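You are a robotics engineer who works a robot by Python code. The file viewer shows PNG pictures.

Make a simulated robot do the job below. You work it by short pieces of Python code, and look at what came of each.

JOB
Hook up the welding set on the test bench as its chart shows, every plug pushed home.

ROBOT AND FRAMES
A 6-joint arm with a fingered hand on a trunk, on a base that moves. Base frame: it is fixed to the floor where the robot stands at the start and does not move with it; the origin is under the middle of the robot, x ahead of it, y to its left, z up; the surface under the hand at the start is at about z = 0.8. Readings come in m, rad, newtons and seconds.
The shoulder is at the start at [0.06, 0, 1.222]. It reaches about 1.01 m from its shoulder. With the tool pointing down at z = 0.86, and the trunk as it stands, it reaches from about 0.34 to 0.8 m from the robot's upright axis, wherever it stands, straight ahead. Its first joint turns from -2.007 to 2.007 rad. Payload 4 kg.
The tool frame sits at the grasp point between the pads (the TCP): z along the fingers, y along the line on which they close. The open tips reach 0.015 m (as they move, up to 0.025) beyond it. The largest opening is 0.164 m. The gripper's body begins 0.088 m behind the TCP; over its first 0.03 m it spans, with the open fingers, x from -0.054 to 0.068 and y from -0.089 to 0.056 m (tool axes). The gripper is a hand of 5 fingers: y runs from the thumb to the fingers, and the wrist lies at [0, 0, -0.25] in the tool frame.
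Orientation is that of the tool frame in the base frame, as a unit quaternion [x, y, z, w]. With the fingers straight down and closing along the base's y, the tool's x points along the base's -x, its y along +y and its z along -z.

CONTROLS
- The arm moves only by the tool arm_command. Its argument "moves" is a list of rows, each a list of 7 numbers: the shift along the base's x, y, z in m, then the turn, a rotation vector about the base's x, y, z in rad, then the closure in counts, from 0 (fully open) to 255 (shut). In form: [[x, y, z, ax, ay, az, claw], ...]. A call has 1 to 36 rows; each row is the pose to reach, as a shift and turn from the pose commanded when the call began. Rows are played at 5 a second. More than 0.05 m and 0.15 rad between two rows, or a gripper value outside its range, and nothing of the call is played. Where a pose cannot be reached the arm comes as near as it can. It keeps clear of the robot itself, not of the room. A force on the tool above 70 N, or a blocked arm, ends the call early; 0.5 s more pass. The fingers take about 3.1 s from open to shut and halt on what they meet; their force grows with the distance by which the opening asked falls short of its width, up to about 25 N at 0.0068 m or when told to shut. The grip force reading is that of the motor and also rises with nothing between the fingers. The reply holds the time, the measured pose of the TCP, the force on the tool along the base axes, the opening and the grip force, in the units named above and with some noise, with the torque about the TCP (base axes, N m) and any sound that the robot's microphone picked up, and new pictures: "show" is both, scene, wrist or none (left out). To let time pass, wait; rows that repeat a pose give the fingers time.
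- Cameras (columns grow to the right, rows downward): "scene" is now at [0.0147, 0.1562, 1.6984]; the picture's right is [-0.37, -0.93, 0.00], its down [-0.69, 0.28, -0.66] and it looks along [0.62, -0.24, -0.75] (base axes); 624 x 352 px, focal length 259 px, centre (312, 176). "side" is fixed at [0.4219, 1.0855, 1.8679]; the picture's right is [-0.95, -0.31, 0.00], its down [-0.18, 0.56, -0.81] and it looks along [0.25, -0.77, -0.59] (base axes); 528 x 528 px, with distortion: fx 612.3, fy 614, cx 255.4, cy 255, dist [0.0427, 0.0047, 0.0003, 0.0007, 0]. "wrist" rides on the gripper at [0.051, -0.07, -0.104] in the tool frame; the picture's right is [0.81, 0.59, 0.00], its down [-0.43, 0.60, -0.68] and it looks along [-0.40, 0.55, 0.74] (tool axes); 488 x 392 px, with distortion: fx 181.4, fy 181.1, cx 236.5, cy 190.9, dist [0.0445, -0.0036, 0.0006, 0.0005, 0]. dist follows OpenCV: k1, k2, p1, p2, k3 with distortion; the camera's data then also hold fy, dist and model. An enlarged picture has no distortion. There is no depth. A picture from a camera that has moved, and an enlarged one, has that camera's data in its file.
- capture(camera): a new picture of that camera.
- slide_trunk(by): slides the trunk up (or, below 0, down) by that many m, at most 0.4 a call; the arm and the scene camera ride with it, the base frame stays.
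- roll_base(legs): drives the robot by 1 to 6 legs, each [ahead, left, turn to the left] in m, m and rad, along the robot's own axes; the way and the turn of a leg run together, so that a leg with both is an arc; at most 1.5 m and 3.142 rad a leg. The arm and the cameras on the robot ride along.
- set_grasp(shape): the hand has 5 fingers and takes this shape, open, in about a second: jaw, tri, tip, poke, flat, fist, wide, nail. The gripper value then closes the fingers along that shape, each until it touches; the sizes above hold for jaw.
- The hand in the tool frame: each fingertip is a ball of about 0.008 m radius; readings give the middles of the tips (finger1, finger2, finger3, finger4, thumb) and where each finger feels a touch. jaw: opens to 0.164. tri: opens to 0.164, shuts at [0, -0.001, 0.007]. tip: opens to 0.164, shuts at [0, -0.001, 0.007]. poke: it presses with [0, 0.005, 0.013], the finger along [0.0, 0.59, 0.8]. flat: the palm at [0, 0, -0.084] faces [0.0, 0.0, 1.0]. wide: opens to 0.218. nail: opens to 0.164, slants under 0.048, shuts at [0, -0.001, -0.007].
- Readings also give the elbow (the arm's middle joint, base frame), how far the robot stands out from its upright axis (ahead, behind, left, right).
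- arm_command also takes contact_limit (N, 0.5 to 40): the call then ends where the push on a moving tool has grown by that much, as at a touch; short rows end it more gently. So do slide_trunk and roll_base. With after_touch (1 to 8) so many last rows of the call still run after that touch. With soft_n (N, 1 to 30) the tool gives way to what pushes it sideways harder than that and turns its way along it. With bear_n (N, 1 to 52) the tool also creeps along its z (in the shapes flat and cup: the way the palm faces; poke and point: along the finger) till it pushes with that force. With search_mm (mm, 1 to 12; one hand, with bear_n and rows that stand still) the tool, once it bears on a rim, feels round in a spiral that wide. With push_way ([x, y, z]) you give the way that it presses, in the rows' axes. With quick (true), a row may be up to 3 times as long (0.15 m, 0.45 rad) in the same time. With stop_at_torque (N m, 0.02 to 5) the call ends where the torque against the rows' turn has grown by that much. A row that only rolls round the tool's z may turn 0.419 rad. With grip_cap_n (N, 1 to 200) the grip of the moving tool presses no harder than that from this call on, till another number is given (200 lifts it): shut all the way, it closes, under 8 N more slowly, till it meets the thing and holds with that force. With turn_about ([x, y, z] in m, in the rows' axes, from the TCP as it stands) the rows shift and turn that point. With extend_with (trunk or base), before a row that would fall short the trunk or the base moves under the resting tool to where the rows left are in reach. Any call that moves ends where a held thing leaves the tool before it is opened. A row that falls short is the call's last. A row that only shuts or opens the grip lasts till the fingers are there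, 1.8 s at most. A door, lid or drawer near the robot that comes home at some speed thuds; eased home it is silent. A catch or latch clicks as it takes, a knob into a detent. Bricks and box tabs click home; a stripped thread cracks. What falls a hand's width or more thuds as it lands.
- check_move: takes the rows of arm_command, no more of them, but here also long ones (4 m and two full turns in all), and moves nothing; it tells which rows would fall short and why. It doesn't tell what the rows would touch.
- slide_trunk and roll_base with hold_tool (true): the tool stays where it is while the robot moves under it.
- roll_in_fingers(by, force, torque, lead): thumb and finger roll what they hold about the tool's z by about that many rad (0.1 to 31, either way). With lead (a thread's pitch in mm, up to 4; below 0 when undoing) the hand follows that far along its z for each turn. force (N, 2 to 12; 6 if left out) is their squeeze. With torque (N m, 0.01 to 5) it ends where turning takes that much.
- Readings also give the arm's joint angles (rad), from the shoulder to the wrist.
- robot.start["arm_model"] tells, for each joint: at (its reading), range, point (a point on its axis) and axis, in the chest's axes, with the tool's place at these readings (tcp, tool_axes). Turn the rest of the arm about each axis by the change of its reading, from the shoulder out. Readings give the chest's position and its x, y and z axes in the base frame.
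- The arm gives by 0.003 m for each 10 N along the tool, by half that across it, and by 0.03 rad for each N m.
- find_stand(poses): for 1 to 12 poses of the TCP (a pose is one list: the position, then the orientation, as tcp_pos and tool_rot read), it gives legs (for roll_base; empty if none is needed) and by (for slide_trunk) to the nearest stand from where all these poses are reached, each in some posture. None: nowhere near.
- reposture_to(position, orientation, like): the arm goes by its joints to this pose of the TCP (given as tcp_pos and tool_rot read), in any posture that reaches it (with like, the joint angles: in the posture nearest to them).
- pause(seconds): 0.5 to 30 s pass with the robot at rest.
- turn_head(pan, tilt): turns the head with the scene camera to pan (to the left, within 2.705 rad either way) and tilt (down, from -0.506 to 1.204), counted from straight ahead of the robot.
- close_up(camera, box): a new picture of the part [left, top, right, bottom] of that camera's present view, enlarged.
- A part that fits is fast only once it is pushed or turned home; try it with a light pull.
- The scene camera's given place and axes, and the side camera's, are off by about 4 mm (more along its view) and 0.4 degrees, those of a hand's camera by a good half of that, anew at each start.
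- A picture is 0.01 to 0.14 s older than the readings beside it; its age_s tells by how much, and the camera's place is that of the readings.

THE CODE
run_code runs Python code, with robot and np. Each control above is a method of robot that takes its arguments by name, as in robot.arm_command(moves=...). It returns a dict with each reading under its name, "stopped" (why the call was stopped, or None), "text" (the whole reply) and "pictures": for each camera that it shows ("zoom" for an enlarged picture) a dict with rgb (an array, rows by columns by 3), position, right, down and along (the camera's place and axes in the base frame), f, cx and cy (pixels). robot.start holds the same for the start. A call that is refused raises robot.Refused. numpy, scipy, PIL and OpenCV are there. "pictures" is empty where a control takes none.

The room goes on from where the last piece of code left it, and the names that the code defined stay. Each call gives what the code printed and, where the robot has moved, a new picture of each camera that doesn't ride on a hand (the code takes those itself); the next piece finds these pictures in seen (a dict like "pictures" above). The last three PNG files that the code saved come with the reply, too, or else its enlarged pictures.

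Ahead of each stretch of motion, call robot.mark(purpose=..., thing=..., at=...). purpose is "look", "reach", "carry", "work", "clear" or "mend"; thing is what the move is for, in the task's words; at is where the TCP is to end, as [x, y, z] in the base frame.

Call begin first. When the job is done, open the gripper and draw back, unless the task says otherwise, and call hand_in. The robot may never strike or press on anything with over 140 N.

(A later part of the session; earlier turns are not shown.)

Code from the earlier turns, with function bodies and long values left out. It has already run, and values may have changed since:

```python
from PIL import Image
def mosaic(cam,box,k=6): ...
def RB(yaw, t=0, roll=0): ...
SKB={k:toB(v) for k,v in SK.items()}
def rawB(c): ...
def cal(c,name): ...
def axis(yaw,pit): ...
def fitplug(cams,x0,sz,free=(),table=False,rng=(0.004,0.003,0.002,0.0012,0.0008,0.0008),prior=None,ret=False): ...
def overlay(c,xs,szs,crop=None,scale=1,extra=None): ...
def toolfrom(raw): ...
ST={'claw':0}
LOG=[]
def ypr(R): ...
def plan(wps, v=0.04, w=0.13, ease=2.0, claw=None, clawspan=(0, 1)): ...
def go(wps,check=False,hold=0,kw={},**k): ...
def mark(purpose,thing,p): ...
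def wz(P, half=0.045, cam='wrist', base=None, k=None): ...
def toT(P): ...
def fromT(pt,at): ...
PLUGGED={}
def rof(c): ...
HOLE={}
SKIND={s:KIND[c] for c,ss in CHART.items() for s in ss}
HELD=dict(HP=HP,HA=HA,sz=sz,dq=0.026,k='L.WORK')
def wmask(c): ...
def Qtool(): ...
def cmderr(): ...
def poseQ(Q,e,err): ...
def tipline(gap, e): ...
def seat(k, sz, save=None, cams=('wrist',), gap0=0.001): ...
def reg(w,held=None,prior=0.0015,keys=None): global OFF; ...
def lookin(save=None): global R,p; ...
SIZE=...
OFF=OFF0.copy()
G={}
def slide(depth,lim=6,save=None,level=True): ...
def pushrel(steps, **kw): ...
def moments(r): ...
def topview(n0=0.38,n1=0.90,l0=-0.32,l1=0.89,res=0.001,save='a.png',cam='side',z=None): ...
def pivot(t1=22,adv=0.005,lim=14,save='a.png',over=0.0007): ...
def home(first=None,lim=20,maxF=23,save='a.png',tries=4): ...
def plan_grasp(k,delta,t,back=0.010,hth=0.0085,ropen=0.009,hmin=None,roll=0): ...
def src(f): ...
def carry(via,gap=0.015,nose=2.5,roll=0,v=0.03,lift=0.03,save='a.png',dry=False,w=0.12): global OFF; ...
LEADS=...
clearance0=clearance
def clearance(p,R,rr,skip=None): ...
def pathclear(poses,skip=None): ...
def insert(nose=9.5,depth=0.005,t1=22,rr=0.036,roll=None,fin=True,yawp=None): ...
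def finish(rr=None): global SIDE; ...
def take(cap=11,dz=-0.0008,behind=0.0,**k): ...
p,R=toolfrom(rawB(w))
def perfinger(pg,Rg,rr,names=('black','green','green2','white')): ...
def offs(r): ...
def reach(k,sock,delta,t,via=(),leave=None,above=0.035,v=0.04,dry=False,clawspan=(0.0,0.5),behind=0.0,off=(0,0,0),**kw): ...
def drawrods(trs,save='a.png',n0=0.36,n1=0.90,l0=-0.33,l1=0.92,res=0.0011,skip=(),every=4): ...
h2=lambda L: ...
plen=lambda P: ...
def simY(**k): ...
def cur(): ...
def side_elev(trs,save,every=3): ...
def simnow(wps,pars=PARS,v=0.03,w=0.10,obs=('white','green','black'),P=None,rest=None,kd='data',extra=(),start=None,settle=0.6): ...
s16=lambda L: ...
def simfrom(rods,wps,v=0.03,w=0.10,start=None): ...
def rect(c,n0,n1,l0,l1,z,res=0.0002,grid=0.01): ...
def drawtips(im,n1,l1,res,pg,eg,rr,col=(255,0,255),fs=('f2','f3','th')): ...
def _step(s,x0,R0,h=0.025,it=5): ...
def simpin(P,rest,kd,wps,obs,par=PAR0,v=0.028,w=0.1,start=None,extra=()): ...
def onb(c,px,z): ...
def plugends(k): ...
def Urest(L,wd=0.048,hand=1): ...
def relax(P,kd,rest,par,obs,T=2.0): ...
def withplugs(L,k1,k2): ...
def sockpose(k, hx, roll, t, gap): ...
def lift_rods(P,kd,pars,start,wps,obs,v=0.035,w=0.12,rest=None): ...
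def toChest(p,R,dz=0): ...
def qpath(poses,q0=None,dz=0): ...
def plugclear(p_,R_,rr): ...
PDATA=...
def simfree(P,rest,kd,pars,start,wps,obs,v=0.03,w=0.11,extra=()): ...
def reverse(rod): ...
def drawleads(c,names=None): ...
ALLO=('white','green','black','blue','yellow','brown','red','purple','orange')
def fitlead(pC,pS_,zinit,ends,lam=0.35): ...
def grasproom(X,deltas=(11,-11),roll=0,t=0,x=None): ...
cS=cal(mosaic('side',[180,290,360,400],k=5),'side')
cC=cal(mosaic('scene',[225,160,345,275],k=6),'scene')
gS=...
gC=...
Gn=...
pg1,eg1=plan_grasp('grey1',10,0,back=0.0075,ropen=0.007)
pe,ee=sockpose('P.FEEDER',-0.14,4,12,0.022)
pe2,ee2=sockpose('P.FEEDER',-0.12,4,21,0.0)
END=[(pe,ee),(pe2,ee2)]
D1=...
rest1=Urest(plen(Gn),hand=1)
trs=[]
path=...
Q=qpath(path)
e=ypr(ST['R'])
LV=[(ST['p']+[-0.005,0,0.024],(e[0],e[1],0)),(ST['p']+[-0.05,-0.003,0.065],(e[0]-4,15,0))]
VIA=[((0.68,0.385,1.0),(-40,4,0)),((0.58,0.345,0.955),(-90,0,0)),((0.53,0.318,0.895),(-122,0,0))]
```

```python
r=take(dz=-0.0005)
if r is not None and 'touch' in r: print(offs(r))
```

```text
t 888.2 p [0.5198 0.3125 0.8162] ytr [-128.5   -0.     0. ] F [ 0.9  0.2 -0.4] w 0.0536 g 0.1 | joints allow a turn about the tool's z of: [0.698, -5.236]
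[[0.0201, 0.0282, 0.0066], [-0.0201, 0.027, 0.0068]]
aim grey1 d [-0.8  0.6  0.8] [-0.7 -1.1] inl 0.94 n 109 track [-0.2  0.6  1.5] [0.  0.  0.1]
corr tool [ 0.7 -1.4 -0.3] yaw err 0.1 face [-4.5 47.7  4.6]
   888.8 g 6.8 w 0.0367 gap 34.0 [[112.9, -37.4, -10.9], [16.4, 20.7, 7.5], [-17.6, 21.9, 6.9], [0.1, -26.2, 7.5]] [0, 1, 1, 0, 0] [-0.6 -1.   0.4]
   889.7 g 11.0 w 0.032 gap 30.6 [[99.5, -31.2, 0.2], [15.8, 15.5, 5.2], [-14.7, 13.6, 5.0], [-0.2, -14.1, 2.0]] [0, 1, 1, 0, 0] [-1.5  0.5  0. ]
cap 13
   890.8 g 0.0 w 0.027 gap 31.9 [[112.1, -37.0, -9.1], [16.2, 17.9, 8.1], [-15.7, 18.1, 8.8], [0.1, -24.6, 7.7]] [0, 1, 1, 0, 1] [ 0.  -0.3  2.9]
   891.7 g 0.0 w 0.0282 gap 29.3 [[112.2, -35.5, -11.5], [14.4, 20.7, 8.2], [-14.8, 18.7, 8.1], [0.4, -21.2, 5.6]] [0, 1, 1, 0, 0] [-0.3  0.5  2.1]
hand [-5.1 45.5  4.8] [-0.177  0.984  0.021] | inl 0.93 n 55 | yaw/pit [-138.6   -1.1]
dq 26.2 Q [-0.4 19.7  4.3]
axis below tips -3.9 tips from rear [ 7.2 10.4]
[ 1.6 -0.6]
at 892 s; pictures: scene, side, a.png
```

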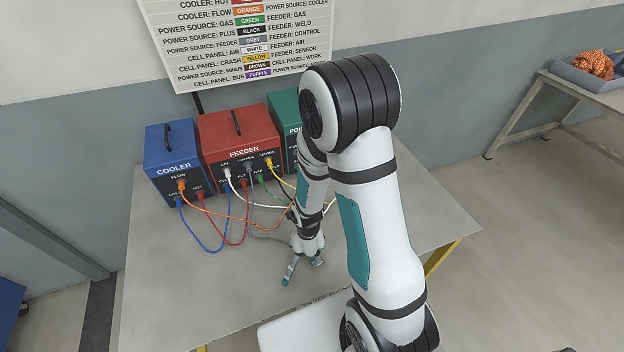

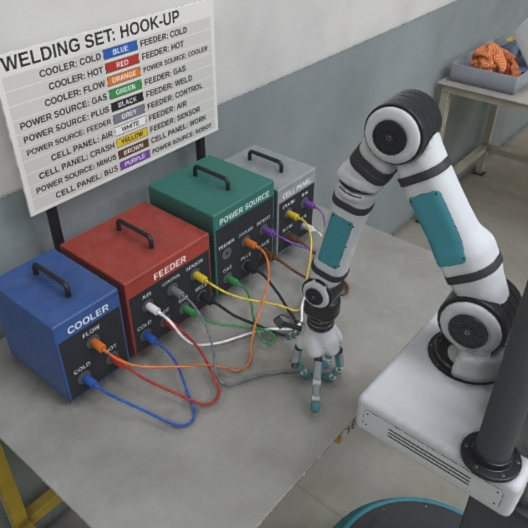

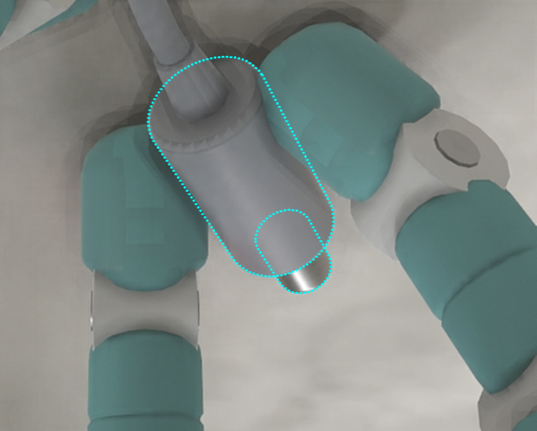

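```python
D1=[((0.522,0.309,0.86),(-123,0,0)),((0.56,0.26,0.95),(-85,0,0)),((0.64,0.215,1.0),(-40,5,0)),((0.73,0.205,0.997),(-5,11,2)),((0.783,0.213,0.965),(7,12,4))]
carry(D1,nose=10,gap=0.012,roll=4,v=0.027,w=0.10,lift=0,dry=True)
r=carry(D1,nose=10,gap=0.012,roll=4,v=0.027,w=0.10,lift=0,save='c.png'); print(offs(r))
SIDE=robot.capture(camera='side')['pictures']['side']; topview(0.38,0.90,-0.32,0.89,0.001,save='a.png')
```

```text
29 end [0.8146 0.2174 0.9304] [11.1 12.1  4. ] {'unit': (18, 25), 'plugs': (31, 25), 'purple': (21, 25), 'orange': (23, 25), 'yellow': (29, 25)}
29 end [0.8146 0.2174 0.9304] [11.1 12.1  4. ] {'unit': (18, 25), 'plugs': (31, 25), 'purple': (21, 25), 'orange': (23, 25), 'yellow': (29, 25)}
t 898.8 p [0.8157 0.2158 0.9312] ytr [11.1 12.   3.9] F [-0.5  0.8  1.1] w 0.0275 g 0.1 | touch: [-, [0.0093, 0.0169, 0.0065], [-0.0098, 0.0183, 0.0066], -, -] ; joints allow a turn about the tool's z of: [3.491, -2.443]
[[0.0135, 0.0176, 0.0069], [-0.0138, 0.018, 0.0073]]
hand [-3.5 43.1  3.6] [-0.153  0.987  0.054] | inl 1.00 n 45 | yaw/pit [1.6 8. ]
OFF [-0.5  0.6 -1.1] sd [0.1 0.  0.1] {'F.WELD': (53, 0.18), 'P.FEEDER': (87, 0.16), 'P.COOLER': (65, 0.1), 'P.GAS': (25, 0.12), 'P.PLUS': (53, 0.1)}
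   -> tip-S [-14.5   0.9   0.8]
dq 25.6
[-0.4 -0.7]
at 899 s; pictures: scene, side, c.png, a.png
```

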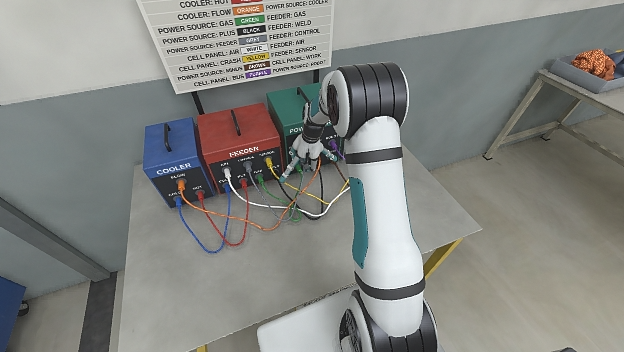

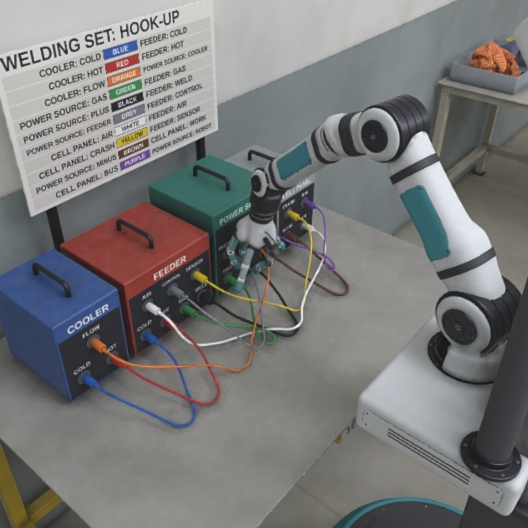

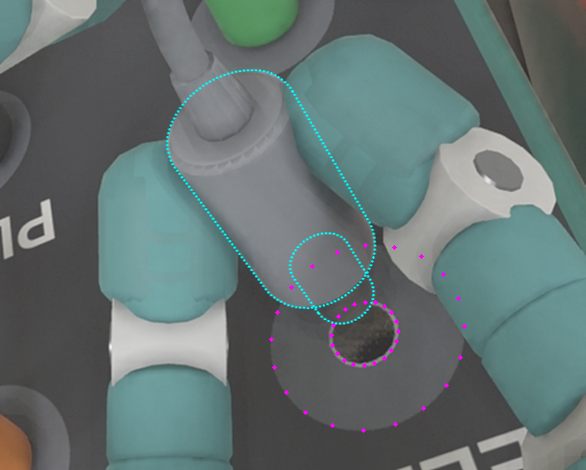

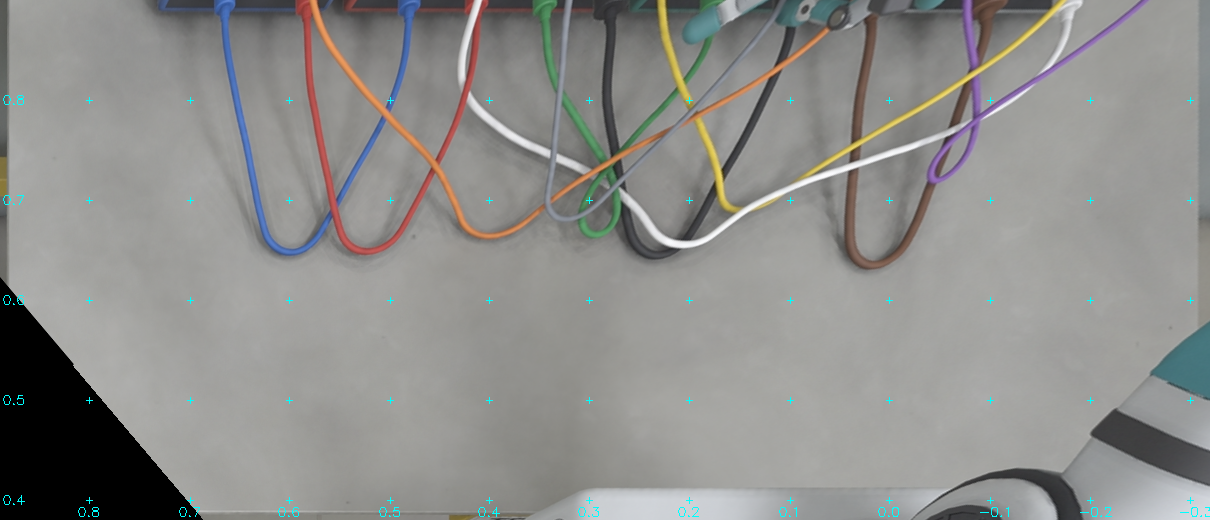

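```python
r=insert(nose=9.5,depth=0.005,t1=22)
```

```text
t 900.0 p [0.8282 0.2195 0.9285] ytr [ 9.2 13.1  3.7] F [-0.4  0.  -0.6] w 0.029 g 0.1 | touch: [-, [0.0103, 0.0174, 0.007], [-0.0088, 0.0189, 0.006], -, -] ; joints allow a turn about the tool's z of: [3.491, -2.443]
hand [-3.7 43.7  4. ] [-0.148  0.988  0.053] | inl 0.98 n 46 | yaw/pit [-0.1  9.1]
OFF [ 1.7  0.8 -0.3] sd [0.1 0.  0.1] {'F.GAS': (24, 0.1), 'F.WELD': (18, 0.05), 'P.FEEDER': (46, 0.08), 'P.COOLER': (45, 0.07), 'P.GAS': (38, 0.07), 'P.PLUS': (19, 0.05)}
   -> tip-S [-1.6  1.  -0.7]
knuckle room 7.5
t 901.8 p [0.8305 0.2182 0.9307] ytr [ 9.4 12.7  3.8] F [-2.5  0.4 -0.7] w 0.0283 g 0.1 | touch: [-, [0.0092, 0.0169, 0.0059], [-0.009, 0.0186, 0.0062], -, -] ; joints allow a turn about the tool's z of: [3.491, -2.443] ; stopped in row 5: the force on the tool changed by as much as was asked; the commanded pose now lies on the row's line, as far along as the tool got
[[0.0145, 0.017, 0.0066], [-0.014, 0.0168, 0.0074]]
OFF [0.4 0.4 1.1] sd [0.1 0.  0.1] {'F.GAS': (25, 0.16), 'F.WELD': (53, 0.07), 'P.FEEDER': (70, 0.11), 'P.COOLER': (64, 0.03), 'P.GAS': (38, 0.06), 'P.PLUS': (41, 0.17)}
hand [-3.4 43.   2.7] [-0.148  0.989 -0.024] | inl 0.93 n 46 | face gap 10.7, axis at panel [-0.2  0.9] yaw/pit [-0.2 13.3]
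STOP: pin not in
at 902 s; pictures: scene, side, c.png
```

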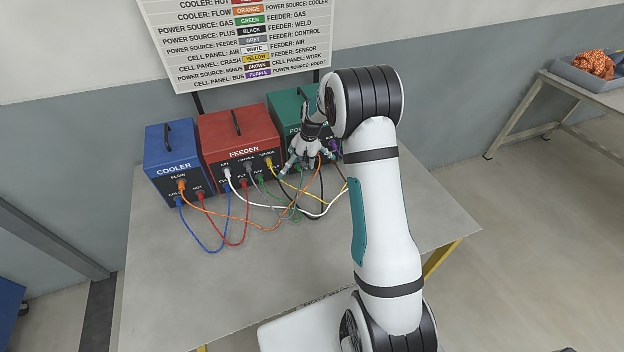

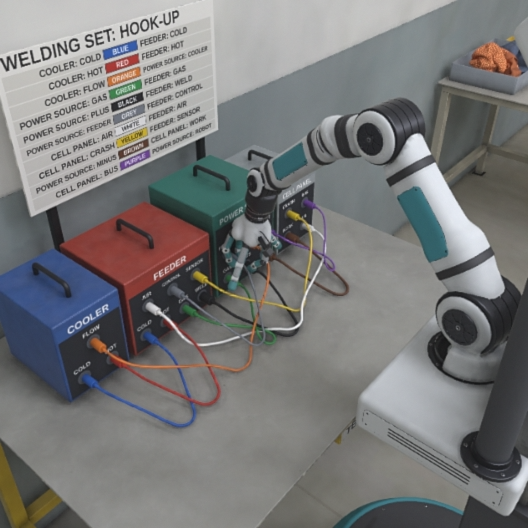

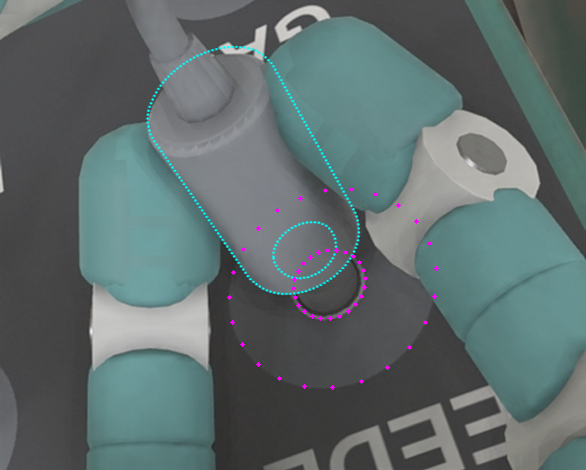

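```python
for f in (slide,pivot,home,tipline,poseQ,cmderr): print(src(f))
w=robot.capture(camera='wrist')['pictures']['wrist']; S=SKB['P.FEEDER']-OFF; c=wz(S,0.016,base=w)
im=(255*np.clip((c['rgb']/255.-0.02)*2.2,0,1)**0.8).astype(np.uint8); Image.fromarray(im).resize((976,784),Image.BICUBIC).save('a.png')
print(ST['p'],ypr(ST['R']),LOG[-1]['text'][-600:])
```

```text
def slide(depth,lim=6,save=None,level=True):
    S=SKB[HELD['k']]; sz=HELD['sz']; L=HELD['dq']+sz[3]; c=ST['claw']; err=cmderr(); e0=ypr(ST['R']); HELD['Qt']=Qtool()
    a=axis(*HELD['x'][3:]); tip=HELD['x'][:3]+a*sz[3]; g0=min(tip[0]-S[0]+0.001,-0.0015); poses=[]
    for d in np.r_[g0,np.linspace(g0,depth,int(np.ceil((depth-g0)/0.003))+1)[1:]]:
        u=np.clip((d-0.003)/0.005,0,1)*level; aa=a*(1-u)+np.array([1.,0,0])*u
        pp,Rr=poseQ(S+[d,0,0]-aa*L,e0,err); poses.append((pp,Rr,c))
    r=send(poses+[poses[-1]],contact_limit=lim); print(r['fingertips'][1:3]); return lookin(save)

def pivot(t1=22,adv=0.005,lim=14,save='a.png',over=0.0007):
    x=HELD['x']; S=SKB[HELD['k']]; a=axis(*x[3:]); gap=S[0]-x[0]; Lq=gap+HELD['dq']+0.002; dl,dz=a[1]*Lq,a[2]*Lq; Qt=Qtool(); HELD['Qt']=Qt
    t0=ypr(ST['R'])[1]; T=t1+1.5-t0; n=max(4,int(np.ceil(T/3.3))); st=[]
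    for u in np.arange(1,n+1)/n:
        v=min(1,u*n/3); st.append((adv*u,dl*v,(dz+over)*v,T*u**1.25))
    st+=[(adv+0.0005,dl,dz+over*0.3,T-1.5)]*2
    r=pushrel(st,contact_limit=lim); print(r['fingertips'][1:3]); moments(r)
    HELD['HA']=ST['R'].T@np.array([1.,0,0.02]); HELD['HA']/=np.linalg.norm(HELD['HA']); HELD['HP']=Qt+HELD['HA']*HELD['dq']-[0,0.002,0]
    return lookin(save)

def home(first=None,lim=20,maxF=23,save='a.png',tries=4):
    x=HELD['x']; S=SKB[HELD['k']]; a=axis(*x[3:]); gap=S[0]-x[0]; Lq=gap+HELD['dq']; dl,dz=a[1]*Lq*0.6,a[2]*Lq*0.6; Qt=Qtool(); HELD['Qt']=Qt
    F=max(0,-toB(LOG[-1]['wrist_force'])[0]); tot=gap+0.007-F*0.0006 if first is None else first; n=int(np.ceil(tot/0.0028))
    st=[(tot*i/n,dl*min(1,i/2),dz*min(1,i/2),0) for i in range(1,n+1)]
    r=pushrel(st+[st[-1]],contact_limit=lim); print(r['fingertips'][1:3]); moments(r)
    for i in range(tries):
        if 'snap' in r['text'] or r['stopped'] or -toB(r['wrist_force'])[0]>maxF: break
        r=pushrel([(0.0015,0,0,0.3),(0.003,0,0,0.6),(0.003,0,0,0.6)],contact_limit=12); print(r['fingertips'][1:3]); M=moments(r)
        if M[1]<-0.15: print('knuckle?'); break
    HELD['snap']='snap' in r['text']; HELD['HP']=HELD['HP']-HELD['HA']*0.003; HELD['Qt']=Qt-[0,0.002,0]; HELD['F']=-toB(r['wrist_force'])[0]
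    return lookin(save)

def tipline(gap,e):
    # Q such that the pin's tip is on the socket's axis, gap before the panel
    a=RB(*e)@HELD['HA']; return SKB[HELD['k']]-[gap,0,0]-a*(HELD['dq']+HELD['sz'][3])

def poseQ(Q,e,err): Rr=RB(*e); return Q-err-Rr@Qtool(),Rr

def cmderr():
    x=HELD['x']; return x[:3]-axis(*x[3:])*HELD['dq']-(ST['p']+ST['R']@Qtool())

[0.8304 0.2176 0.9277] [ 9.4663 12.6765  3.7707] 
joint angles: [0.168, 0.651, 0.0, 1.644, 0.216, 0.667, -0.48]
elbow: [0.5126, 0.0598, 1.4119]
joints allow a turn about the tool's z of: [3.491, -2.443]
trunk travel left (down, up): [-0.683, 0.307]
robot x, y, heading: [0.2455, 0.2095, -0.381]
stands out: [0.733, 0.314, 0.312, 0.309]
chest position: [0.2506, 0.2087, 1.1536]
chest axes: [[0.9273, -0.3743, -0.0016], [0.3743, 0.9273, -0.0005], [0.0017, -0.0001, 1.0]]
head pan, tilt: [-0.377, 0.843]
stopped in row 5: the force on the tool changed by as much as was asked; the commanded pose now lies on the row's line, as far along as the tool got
at 902 s; pictures: a.png
```

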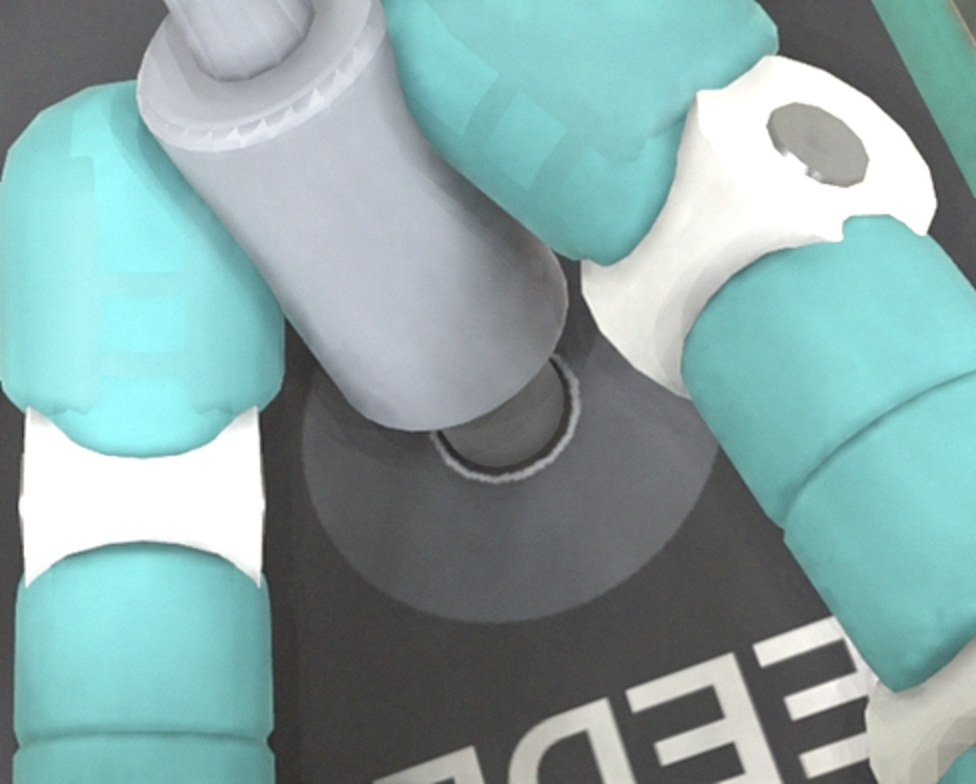

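```python
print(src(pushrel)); print(HOLE)
HELD['Qt']=Qtool()
r=pushrel([(0.001,0,0.0009,0.3),(0.003,0,0.0008,0.6),(0.003,0,0.0008,0.6)],contact_limit=6); print(r['fingertips'][1:3]); gap=lookin('c.png')
```

```text
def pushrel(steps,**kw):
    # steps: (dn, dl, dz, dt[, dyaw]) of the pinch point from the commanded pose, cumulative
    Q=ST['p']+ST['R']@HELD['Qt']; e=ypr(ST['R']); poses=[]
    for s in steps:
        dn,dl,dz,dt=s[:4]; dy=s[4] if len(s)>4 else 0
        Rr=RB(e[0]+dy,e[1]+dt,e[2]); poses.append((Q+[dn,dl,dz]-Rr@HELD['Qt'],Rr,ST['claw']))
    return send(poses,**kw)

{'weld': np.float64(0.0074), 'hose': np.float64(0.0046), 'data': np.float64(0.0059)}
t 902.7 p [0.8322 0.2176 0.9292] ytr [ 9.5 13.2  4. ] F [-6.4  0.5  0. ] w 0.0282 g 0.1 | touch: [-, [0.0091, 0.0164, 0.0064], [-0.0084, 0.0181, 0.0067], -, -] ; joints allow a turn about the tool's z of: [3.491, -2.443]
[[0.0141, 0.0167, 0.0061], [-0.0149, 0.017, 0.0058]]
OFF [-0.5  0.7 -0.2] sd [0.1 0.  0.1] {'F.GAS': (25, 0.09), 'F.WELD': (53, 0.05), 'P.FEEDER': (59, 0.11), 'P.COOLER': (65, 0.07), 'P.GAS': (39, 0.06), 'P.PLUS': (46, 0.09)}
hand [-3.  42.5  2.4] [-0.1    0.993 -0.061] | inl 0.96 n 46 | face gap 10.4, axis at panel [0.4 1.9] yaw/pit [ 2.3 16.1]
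at 903 s; pictures: scene, side, c.png
```

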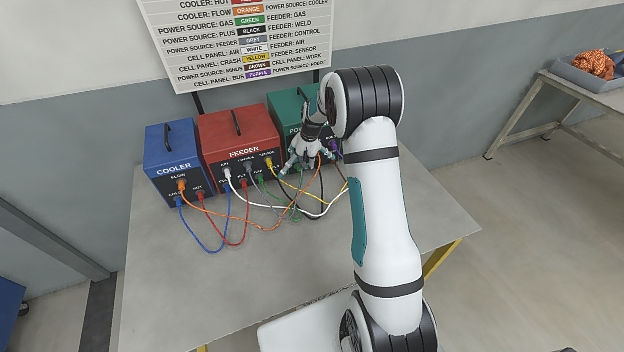

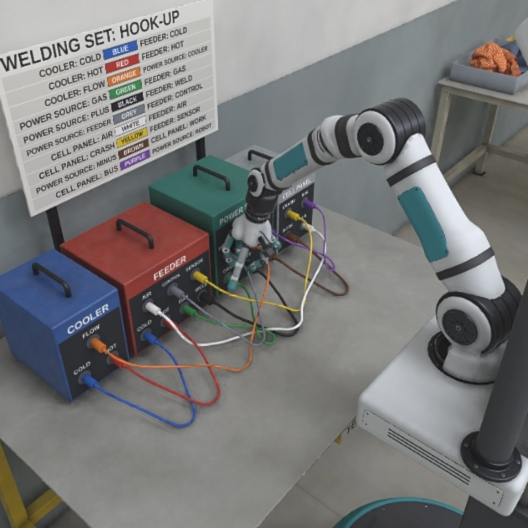

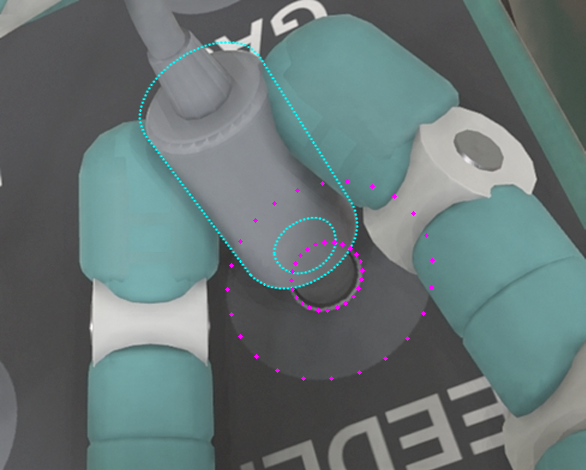

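```python
w=robot.capture(camera='wrist')['pictures']['wrist']; S=SKB['P.FEEDER']-OFF; c=wz(S,0.016,base=w)
im=(255*np.clip((c['rgb']/255.-0.02)*2.2,0,1)**0.8).astype(np.uint8); Image.fromarray(im).resize((976,784),Image.BICUBIC).save('a.png')
SIDE=robot.capture(camera='side')['pictures']['side']
c1=wz(SKB['P.FEEDER']-[0.02,0,0],0.04,'side',base=SIDE); c2=wz(SKB['P.FEEDER']-[0.02,0,0],0.04,'scene')
Image.fromarray(c1['rgb']).resize((792,792),Image.BICUBIC).save('b.png'); Image.fromarray(c2['rgb']).save('c.png')
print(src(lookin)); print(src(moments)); moments(LOG[-1]); print(clearance(p+OFF,R,rof(ST['claw']))['unit'])
```

```text
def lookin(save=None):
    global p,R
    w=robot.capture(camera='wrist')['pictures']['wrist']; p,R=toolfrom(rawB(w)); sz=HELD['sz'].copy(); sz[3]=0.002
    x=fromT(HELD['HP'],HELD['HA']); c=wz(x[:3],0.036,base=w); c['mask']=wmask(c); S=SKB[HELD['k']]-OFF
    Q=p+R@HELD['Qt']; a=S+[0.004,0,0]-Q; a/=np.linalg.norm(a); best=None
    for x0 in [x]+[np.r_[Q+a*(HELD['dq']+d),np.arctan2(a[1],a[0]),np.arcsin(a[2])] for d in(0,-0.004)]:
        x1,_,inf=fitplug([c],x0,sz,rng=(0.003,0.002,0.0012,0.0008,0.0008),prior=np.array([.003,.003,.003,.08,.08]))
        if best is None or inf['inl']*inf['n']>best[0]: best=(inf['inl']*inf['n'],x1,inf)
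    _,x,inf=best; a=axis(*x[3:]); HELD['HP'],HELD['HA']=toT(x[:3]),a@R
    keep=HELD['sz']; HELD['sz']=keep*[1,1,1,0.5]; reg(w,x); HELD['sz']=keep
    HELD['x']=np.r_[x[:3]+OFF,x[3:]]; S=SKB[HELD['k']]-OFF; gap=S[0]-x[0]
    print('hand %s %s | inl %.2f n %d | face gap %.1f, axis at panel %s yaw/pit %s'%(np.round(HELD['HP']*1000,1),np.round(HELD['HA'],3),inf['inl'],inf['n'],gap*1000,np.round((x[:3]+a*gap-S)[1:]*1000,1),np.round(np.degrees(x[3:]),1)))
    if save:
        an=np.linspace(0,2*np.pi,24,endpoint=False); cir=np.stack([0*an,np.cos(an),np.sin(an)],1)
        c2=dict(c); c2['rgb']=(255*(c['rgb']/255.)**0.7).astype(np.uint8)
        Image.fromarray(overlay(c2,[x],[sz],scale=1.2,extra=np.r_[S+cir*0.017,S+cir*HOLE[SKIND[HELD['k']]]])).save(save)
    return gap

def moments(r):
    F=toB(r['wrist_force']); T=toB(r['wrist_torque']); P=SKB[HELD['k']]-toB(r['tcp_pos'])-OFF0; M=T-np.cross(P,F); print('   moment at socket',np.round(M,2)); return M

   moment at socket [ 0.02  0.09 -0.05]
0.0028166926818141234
at 903 s; pictures: a.png, b.png, c.png
```

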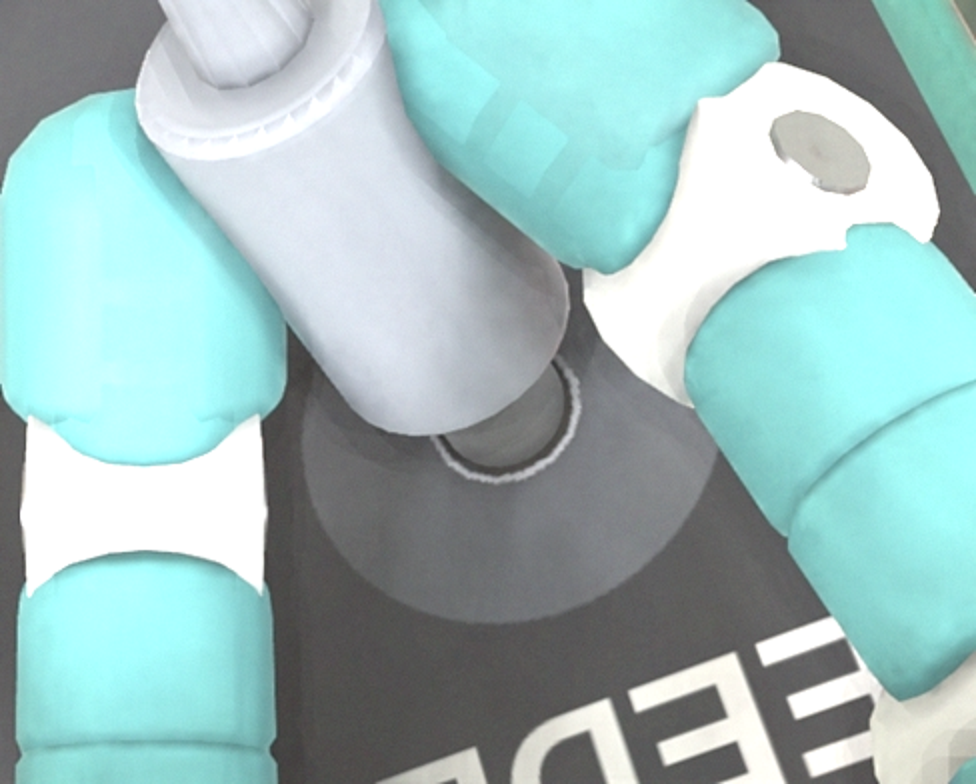

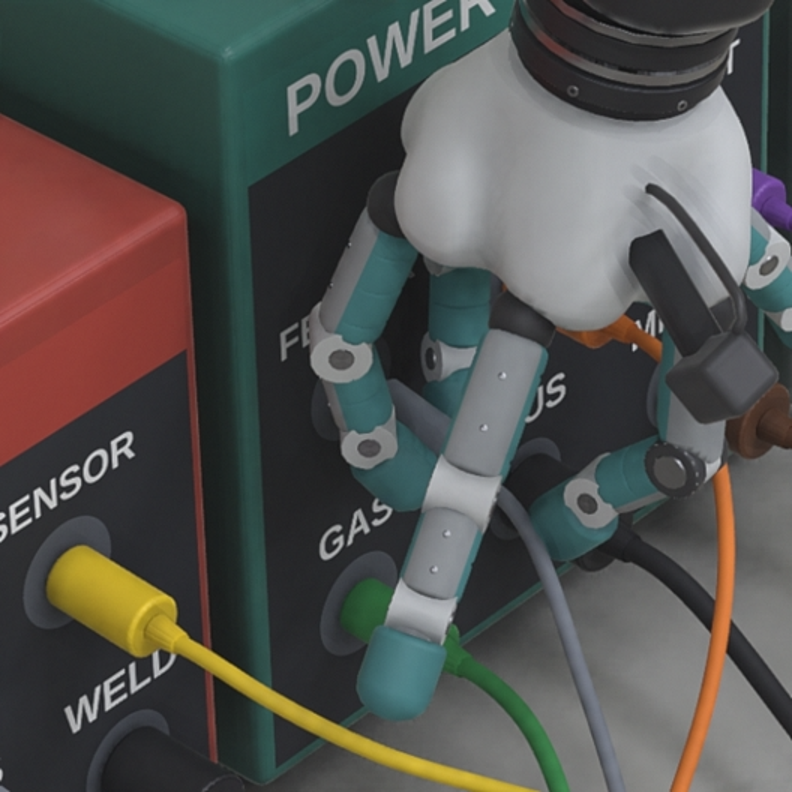

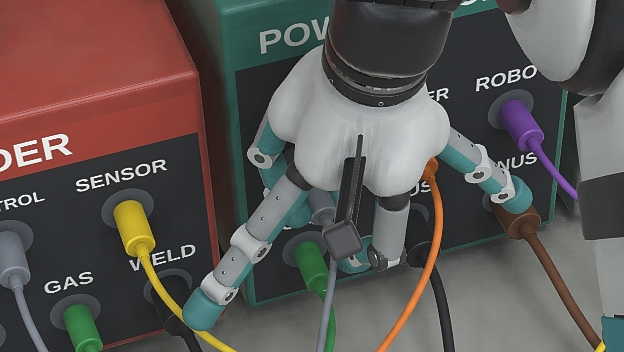

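```python
w=robot.capture(camera='wrist')['pictures']['wrist']; p,R=toolfrom(rawB(w)); reg(w,fromT(HELD['HP'],HELD['HA'])); S=SKB['P.FEEDER']-OFF
sz=HELD['sz'].copy(); sz[3]=0.002; c=wz(S-[0.012,0,0],0.034,base=w); c['mask']=wmask(c); res=[]
for pit in (10,13,16):
    for yw in (-1.5,1.5):
        for g in (0.0085,0.0105):
            a=axis(np.radians(yw),np.radians(pit)); x0=np.r_[S-a*g,np.radians(yw),np.radians(pit)]
            x1,_,inf=fitplug([c],x0,sz,rng=(0.0012,0.0008,0.0008),prior=np.array([.002,.0006,.0006,.05,.05])); a=axis(*x1[3:]); gp=S[0]-x1[0]
            res.append((inf['inl']*inf['n'],x1)); print('%.2f %d gap %.1f'%(inf['inl'],inf['n'],gp*1000),np.round((x1[:3]+a*gp-S)[1:]*1000,1),np.round(np.degrees(x1[3:]),1))
res.sort(key=lambda t:-t[0]); c2=dict(c); c2['rgb']=(255*(c['rgb']/255.)**0.7).astype(np.uint8)
Image.fromarray(np.hstack([overlay(c2,[x],[sz],scale=1.3) for _,x in res[:2]])).save('a.png')
print('Q-S',np.round((p+R@Qtool()-S)*1000,1))
```

```text
OFF [-0.5  0.7 -0.2] sd [0.1 0.  0.1] {'F.GAS': (26, 0.08), 'F.WELD': (54, 0.05), 'P.FEEDER': (40, 0.13), 'P.COOLER': (64, 0.08), 'P.GAS': (39, 0.06), 'P.PLUS': (43, 0.1)}
0.73 26 gap 6.9 [0.6 0.3] [2.3 9.2]
0.93 46 gap 10.2 [-0.2  0.6] [ 0.1 12.6]
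0.89 47 gap 10.0 [0.2 1. ] [ 2.  14.6]
0.96 45 gap 10.3 [0.2 1.4] [ 1.7 14.8]
0.93 46 gap 9.1 [-0.4  0.2] [ 0.3 13.9]
0.91 46 gap 9.1 [-0.3  0. ] [ 0.6 13.2]
0.95 44 gap 9.6 [0.3 1. ] [ 2.5 15.5]
0.93 45 gap 9.3 [0.1 0.6] [ 2.2 14.7]
0.92 51 gap 9.4 [-0.4  0. ] [ 0.1 12.6]
0.84 51 gap 9.0 [-0.4  0.4] [ 0.2 15.1]
0.93 46 gap 8.8 [-0.3  0.4] [ 0.8 15.7]
0.93 46 gap 8.8 [0.  0.4] [ 2.4 15.7]
Q-S [-35.1  -1.   -8.2]
at 903 s; pictures: a.png
```

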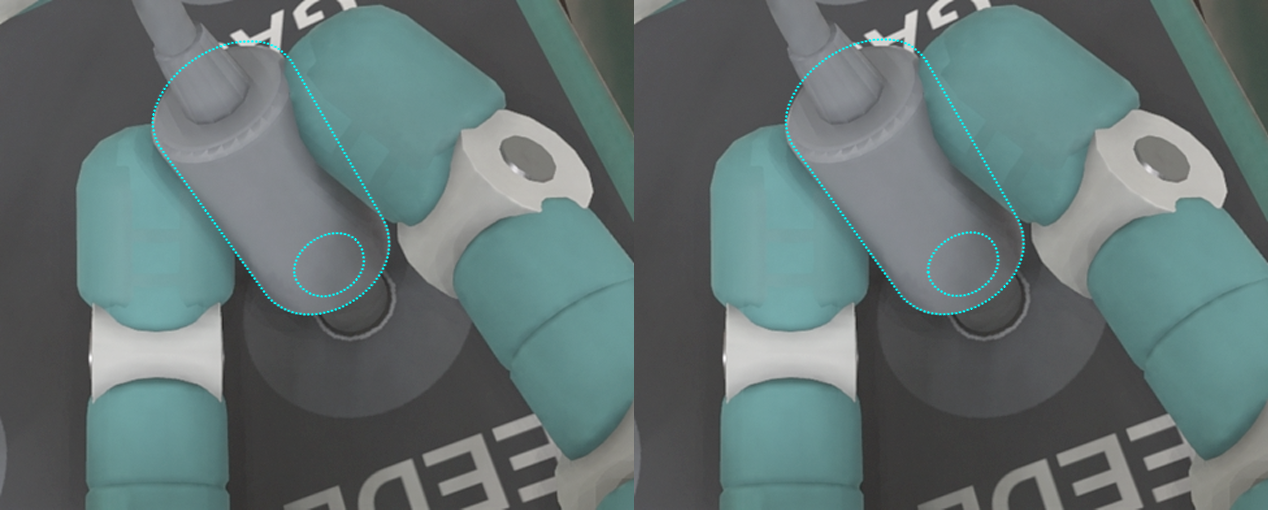

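```python
x=res[0][1].copy(); x[3:]=np.radians([0.8,13.0]); HELD['x']=np.r_[x[:3]+OFF,x[3:]]; HELD['HP'],HELD['HA']=toT(x[:3]),axis(*x[3:])@R
gap=pivot(t1=22,adv=0.0045,save='c.png')
if 'snap' not in LOG[-1]['text']:
    if gap>0.008: print('STOP: pivot')
    else: gap=home(save='c.png')
if 'snap' in LOG[-1]['text'] and gap<0.0015: r=finish()
else: print('STOP: end')
```

```text
t 904.4 p [0.8368 0.2172 0.9325] ytr [ 9.3 21.5  3.8] F [-4.9  1.1 -4. ] w 0.0271 g 0.1 | touch: [-, [0.0098, 0.0136, 0.0058], [-0.0095, 0.0146, 0.0051], -, -] ; joints allow a turn about the tool's z of: [3.665, -2.269]
[[0.0136, 0.0146, 0.0054], [-0.0145, 0.0146, 0.0064]]
   moment at socket [ 0.    0.01 -0.05]
OFF [0.8 0.4 0.6] sd [0.1 0.  0.1] {'F.GAS': (38, 0.18), 'F.WELD': (43, 0.07), 'P.FEEDER': (29, 0.07), 'P.COOLER': (63, 0.04), 'P.GAS': (47, 0.12)}
hand [-4.  39.2 10.2] [-0.148  0.947  0.284] | inl 0.85 n 40 | face gap 6.3, axis at panel [-0.1  0.2] yaw/pit [0.6 4.1]
t 905.9 p [0.8442 0.2196 0.9342] ytr [ 9.4 21.5  4. ] F [-11.1   0.3  -3.8] w 0.0271 g 0.1 | touch: [-, [0.0088, 0.0133, 0.0052], [-0.0099, 0.0139, 0.0063], -, -] ; joints allow a turn about the tool's z of: [3.665, -2.269] ; heard: snap
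[[0.0139, 0.0142, 0.0063], [-0.0136, 0.0129, 0.0053]]
   moment at socket [-0.01  0.01  0.  ]
OFF [ 1.1 -0.3 -0.1] sd [0.1 0.  0.1] {'F.GAS': (36, 0.07), 'F.WELD': (50, 0.1), 'P.FEEDER': (24, 0.08), 'P.COOLER': (61, 0.11), 'P.GAS': (42, 0.05)}
hand [-4.1 36.8 10.8] [-0.147  0.932  0.33 ] | inl 1.00 n 39 | face gap 0.6, axis at panel [-0.1  0.4] yaw/pit [0.7 1.2]
t 908.2 p [0.8316 0.2167 0.9381] ytr [ 8.9 22.1  3.7] F [-0.2 -2.5  0.9] w 0.0547 g 0.0 | mean force: [-3.55, -1.37, -4.46] ; touch: [-, [0.008, 0.0338, 0.0141], [-0.0091, 0.0388, 0.0153], -, -] ; joints allow a turn about the tool's z of: [3.665, -2.269]
[[0.0128, 0.0335, 0.0059], [-0.014, 0.0362, 0.0064]]
908.7 [[0.012, 0.025, 0.0036], [-0.008, 0.0363, 0.0056]] [-0.2 -0.4  5.9] True False
909.2 [[0.0208, 0.0276, 0.0057], [-0.0151, 0.0306, 0.0066]] [ 0.6 -0.4  0. ] False False
OFF [0.4 1.  1.1] sd [0.1 0.  0.1] {'F.GAS': (40, 0.05), 'F.WELD': (48, 0.05), 'P.FEEDER': (30, 0.09), 'P.COOLER': (64, 0.05), 'P.GAS': (55, 0.1), 'P.PLUS': (46, 0.07)}
P.FEEDER face-S [-1.3  0.2  0.2] [-1.2  3.8] inl 1.00 n 69
20 ['L.WORK', 'P.MINUS', 'F.COLD', 'C.COLD', 'L.AIR', 'F.AIR', 'P.ROBOT', 'L.BUS', 'F.WELD', 'P.PLUS', 'F.GAS', 'P.GAS', 'F.SENSOR', 'L.CRASH', 'F.HOT', 'C.HOT', 'P.COOLER', 'C.FLOW', 'F.CONTROL', 'P.FEEDER']
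at 909 s; pictures: scene, side, c.png, b.png, a.png
```

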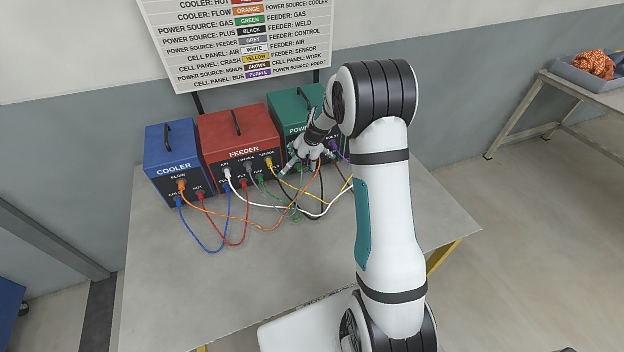

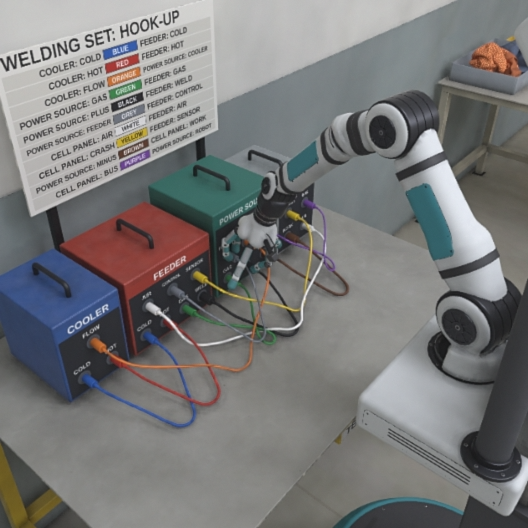

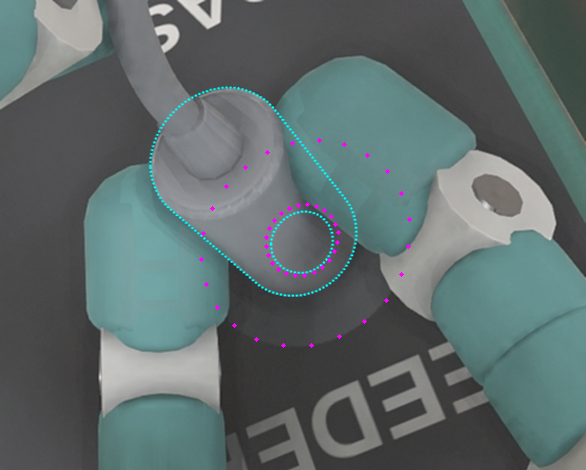

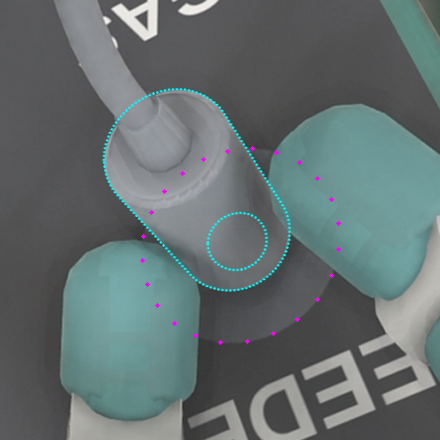

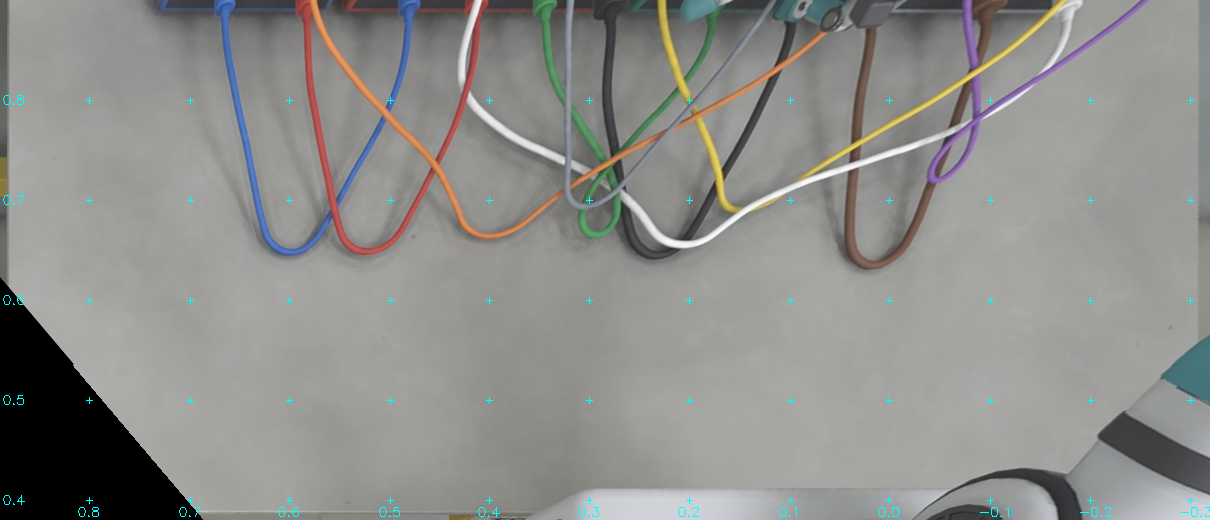

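```python
ST['yaw']=ypr(ST['R'])[0]; e=ypr(ST['R'])
W=[(ST['p']+[-0.005,0,0.024],(e[0],e[1],e[2])),(ST['p']+[-0.05,-0.005,0.07],(e[0]-2,15,2)),(np.array([0.68,0.10,1.06]),(-12,5,0)),(np.array([0.57,-0.12,1.07]),(-40,0,0))]
poses,_=plan(W,v=0.04,claw=0,clawspan=(0.3,1)); print(len(poses),pathclear(poses[2:]))
from numpy import array
mark('clear','welding set, all leads hooked up',W[-1][0]); r=go(W,v=0.04,claw=0,clawspan=(0.3,1),hold=2,check=True)
```

```text
15 {}
t 913.8 p [ 0.5705 -0.1204  1.0713] ytr [-40.    0.1   0.1] F [-0.3 -0.4 -0.2] w 0.1633 g 0.0 | mean force: [0.01, -0.18, 0.0] ; joints allow a turn about the tool's z of: [3.142, -2.793]
at 914 s; pictures: scene, side
```

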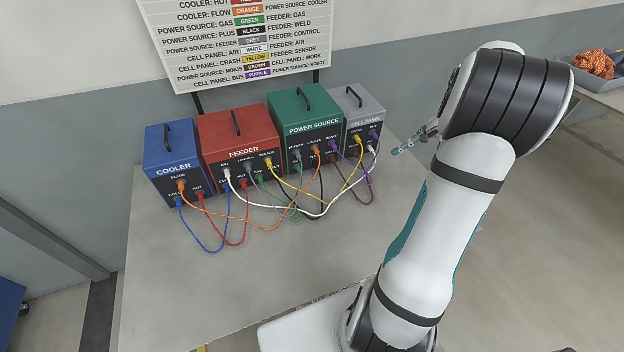

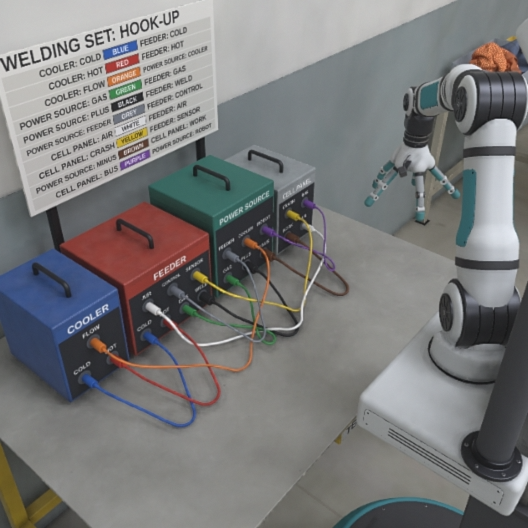

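```python
SIDE=robot.capture(camera='side')['pictures']['side']
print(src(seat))
for k in SKB:
    if k in PLUGGED:
        for cam in ('side','scene'):
            try: print(cam,end=' '); seat(k,SIZE[SKIND[k]],None,cams=(cam,))
            except Exception as ex: print(k,'err',ex)
cS=mosaic('side',[60,170,350,410],k=4.5); cC=mosaic('scene',[145,115,395,225],k=6); ch=mosaic('side',[0,0,225,220],k=4)
Image.fromarray(ch['rgb']).save('a.png'); Image.fromarray(cS['rgb']).save('b.png'); Image.fromarray(cC['rgb']).save('c.png')
```

```text
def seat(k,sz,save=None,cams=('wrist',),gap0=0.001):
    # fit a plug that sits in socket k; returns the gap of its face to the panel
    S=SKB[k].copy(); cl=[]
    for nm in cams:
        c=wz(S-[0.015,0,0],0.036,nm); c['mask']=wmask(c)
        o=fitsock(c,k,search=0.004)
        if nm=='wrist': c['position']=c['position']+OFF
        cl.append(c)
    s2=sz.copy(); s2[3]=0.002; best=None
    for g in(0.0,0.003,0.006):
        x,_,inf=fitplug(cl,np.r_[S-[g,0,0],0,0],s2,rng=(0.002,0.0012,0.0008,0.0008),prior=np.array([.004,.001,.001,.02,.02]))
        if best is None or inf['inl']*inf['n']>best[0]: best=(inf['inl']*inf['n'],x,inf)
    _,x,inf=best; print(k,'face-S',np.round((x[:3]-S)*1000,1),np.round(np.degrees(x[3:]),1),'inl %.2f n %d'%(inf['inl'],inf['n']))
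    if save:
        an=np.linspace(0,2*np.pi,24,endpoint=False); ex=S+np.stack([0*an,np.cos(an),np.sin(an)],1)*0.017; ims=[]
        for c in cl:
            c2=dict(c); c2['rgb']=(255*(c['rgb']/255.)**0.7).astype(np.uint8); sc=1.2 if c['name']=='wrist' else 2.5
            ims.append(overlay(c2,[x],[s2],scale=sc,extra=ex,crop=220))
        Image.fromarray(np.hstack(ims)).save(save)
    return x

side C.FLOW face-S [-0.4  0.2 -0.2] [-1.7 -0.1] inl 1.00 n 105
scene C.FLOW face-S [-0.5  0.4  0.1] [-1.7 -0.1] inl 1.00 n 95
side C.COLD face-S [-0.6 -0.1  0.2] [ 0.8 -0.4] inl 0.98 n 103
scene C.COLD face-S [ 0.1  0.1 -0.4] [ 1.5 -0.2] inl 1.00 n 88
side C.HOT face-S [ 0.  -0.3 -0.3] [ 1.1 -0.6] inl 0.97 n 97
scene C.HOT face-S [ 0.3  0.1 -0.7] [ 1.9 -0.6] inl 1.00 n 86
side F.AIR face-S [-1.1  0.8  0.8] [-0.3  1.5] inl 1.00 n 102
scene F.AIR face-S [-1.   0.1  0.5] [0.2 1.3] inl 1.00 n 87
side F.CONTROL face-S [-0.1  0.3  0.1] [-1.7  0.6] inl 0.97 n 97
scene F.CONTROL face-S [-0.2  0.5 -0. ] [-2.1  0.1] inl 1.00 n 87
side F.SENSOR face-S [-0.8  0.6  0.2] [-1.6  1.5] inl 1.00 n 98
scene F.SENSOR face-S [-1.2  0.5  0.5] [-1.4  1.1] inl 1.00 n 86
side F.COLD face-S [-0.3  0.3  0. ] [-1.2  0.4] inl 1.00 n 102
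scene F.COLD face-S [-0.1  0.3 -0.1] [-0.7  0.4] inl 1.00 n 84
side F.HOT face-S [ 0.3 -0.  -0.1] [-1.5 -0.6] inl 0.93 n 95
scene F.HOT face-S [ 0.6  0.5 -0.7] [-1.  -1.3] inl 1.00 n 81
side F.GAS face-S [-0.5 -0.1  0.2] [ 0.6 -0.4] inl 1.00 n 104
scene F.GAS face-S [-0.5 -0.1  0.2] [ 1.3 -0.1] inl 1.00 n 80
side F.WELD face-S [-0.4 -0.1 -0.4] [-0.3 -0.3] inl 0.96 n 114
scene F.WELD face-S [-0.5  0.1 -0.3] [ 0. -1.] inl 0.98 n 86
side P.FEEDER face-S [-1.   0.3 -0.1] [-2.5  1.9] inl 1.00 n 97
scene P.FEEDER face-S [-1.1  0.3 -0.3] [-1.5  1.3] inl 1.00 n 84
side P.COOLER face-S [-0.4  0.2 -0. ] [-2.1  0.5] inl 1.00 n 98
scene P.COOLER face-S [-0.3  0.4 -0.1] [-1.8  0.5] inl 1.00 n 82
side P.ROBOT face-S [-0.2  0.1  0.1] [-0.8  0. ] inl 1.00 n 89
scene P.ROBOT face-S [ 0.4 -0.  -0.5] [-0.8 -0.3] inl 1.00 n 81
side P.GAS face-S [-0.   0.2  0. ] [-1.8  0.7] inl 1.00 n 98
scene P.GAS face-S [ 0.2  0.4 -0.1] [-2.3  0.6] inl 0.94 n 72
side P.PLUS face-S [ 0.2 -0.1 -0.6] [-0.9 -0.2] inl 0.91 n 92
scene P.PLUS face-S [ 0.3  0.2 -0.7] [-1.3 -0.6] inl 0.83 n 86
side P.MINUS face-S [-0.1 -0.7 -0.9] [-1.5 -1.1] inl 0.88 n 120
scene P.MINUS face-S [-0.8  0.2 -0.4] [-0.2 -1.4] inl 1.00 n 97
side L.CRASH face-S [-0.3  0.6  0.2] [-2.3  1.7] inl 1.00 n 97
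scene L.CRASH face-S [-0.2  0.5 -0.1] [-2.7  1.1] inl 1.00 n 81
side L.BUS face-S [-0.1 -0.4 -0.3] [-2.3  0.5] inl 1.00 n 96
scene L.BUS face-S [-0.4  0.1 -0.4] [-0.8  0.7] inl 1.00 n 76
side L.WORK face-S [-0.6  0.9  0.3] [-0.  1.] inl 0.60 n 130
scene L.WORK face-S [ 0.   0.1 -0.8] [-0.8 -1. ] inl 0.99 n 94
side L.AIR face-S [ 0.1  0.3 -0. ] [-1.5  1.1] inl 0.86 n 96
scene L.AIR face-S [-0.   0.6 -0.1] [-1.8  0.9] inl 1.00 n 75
at 914 s; pictures: a.png, b.png, c.png
```

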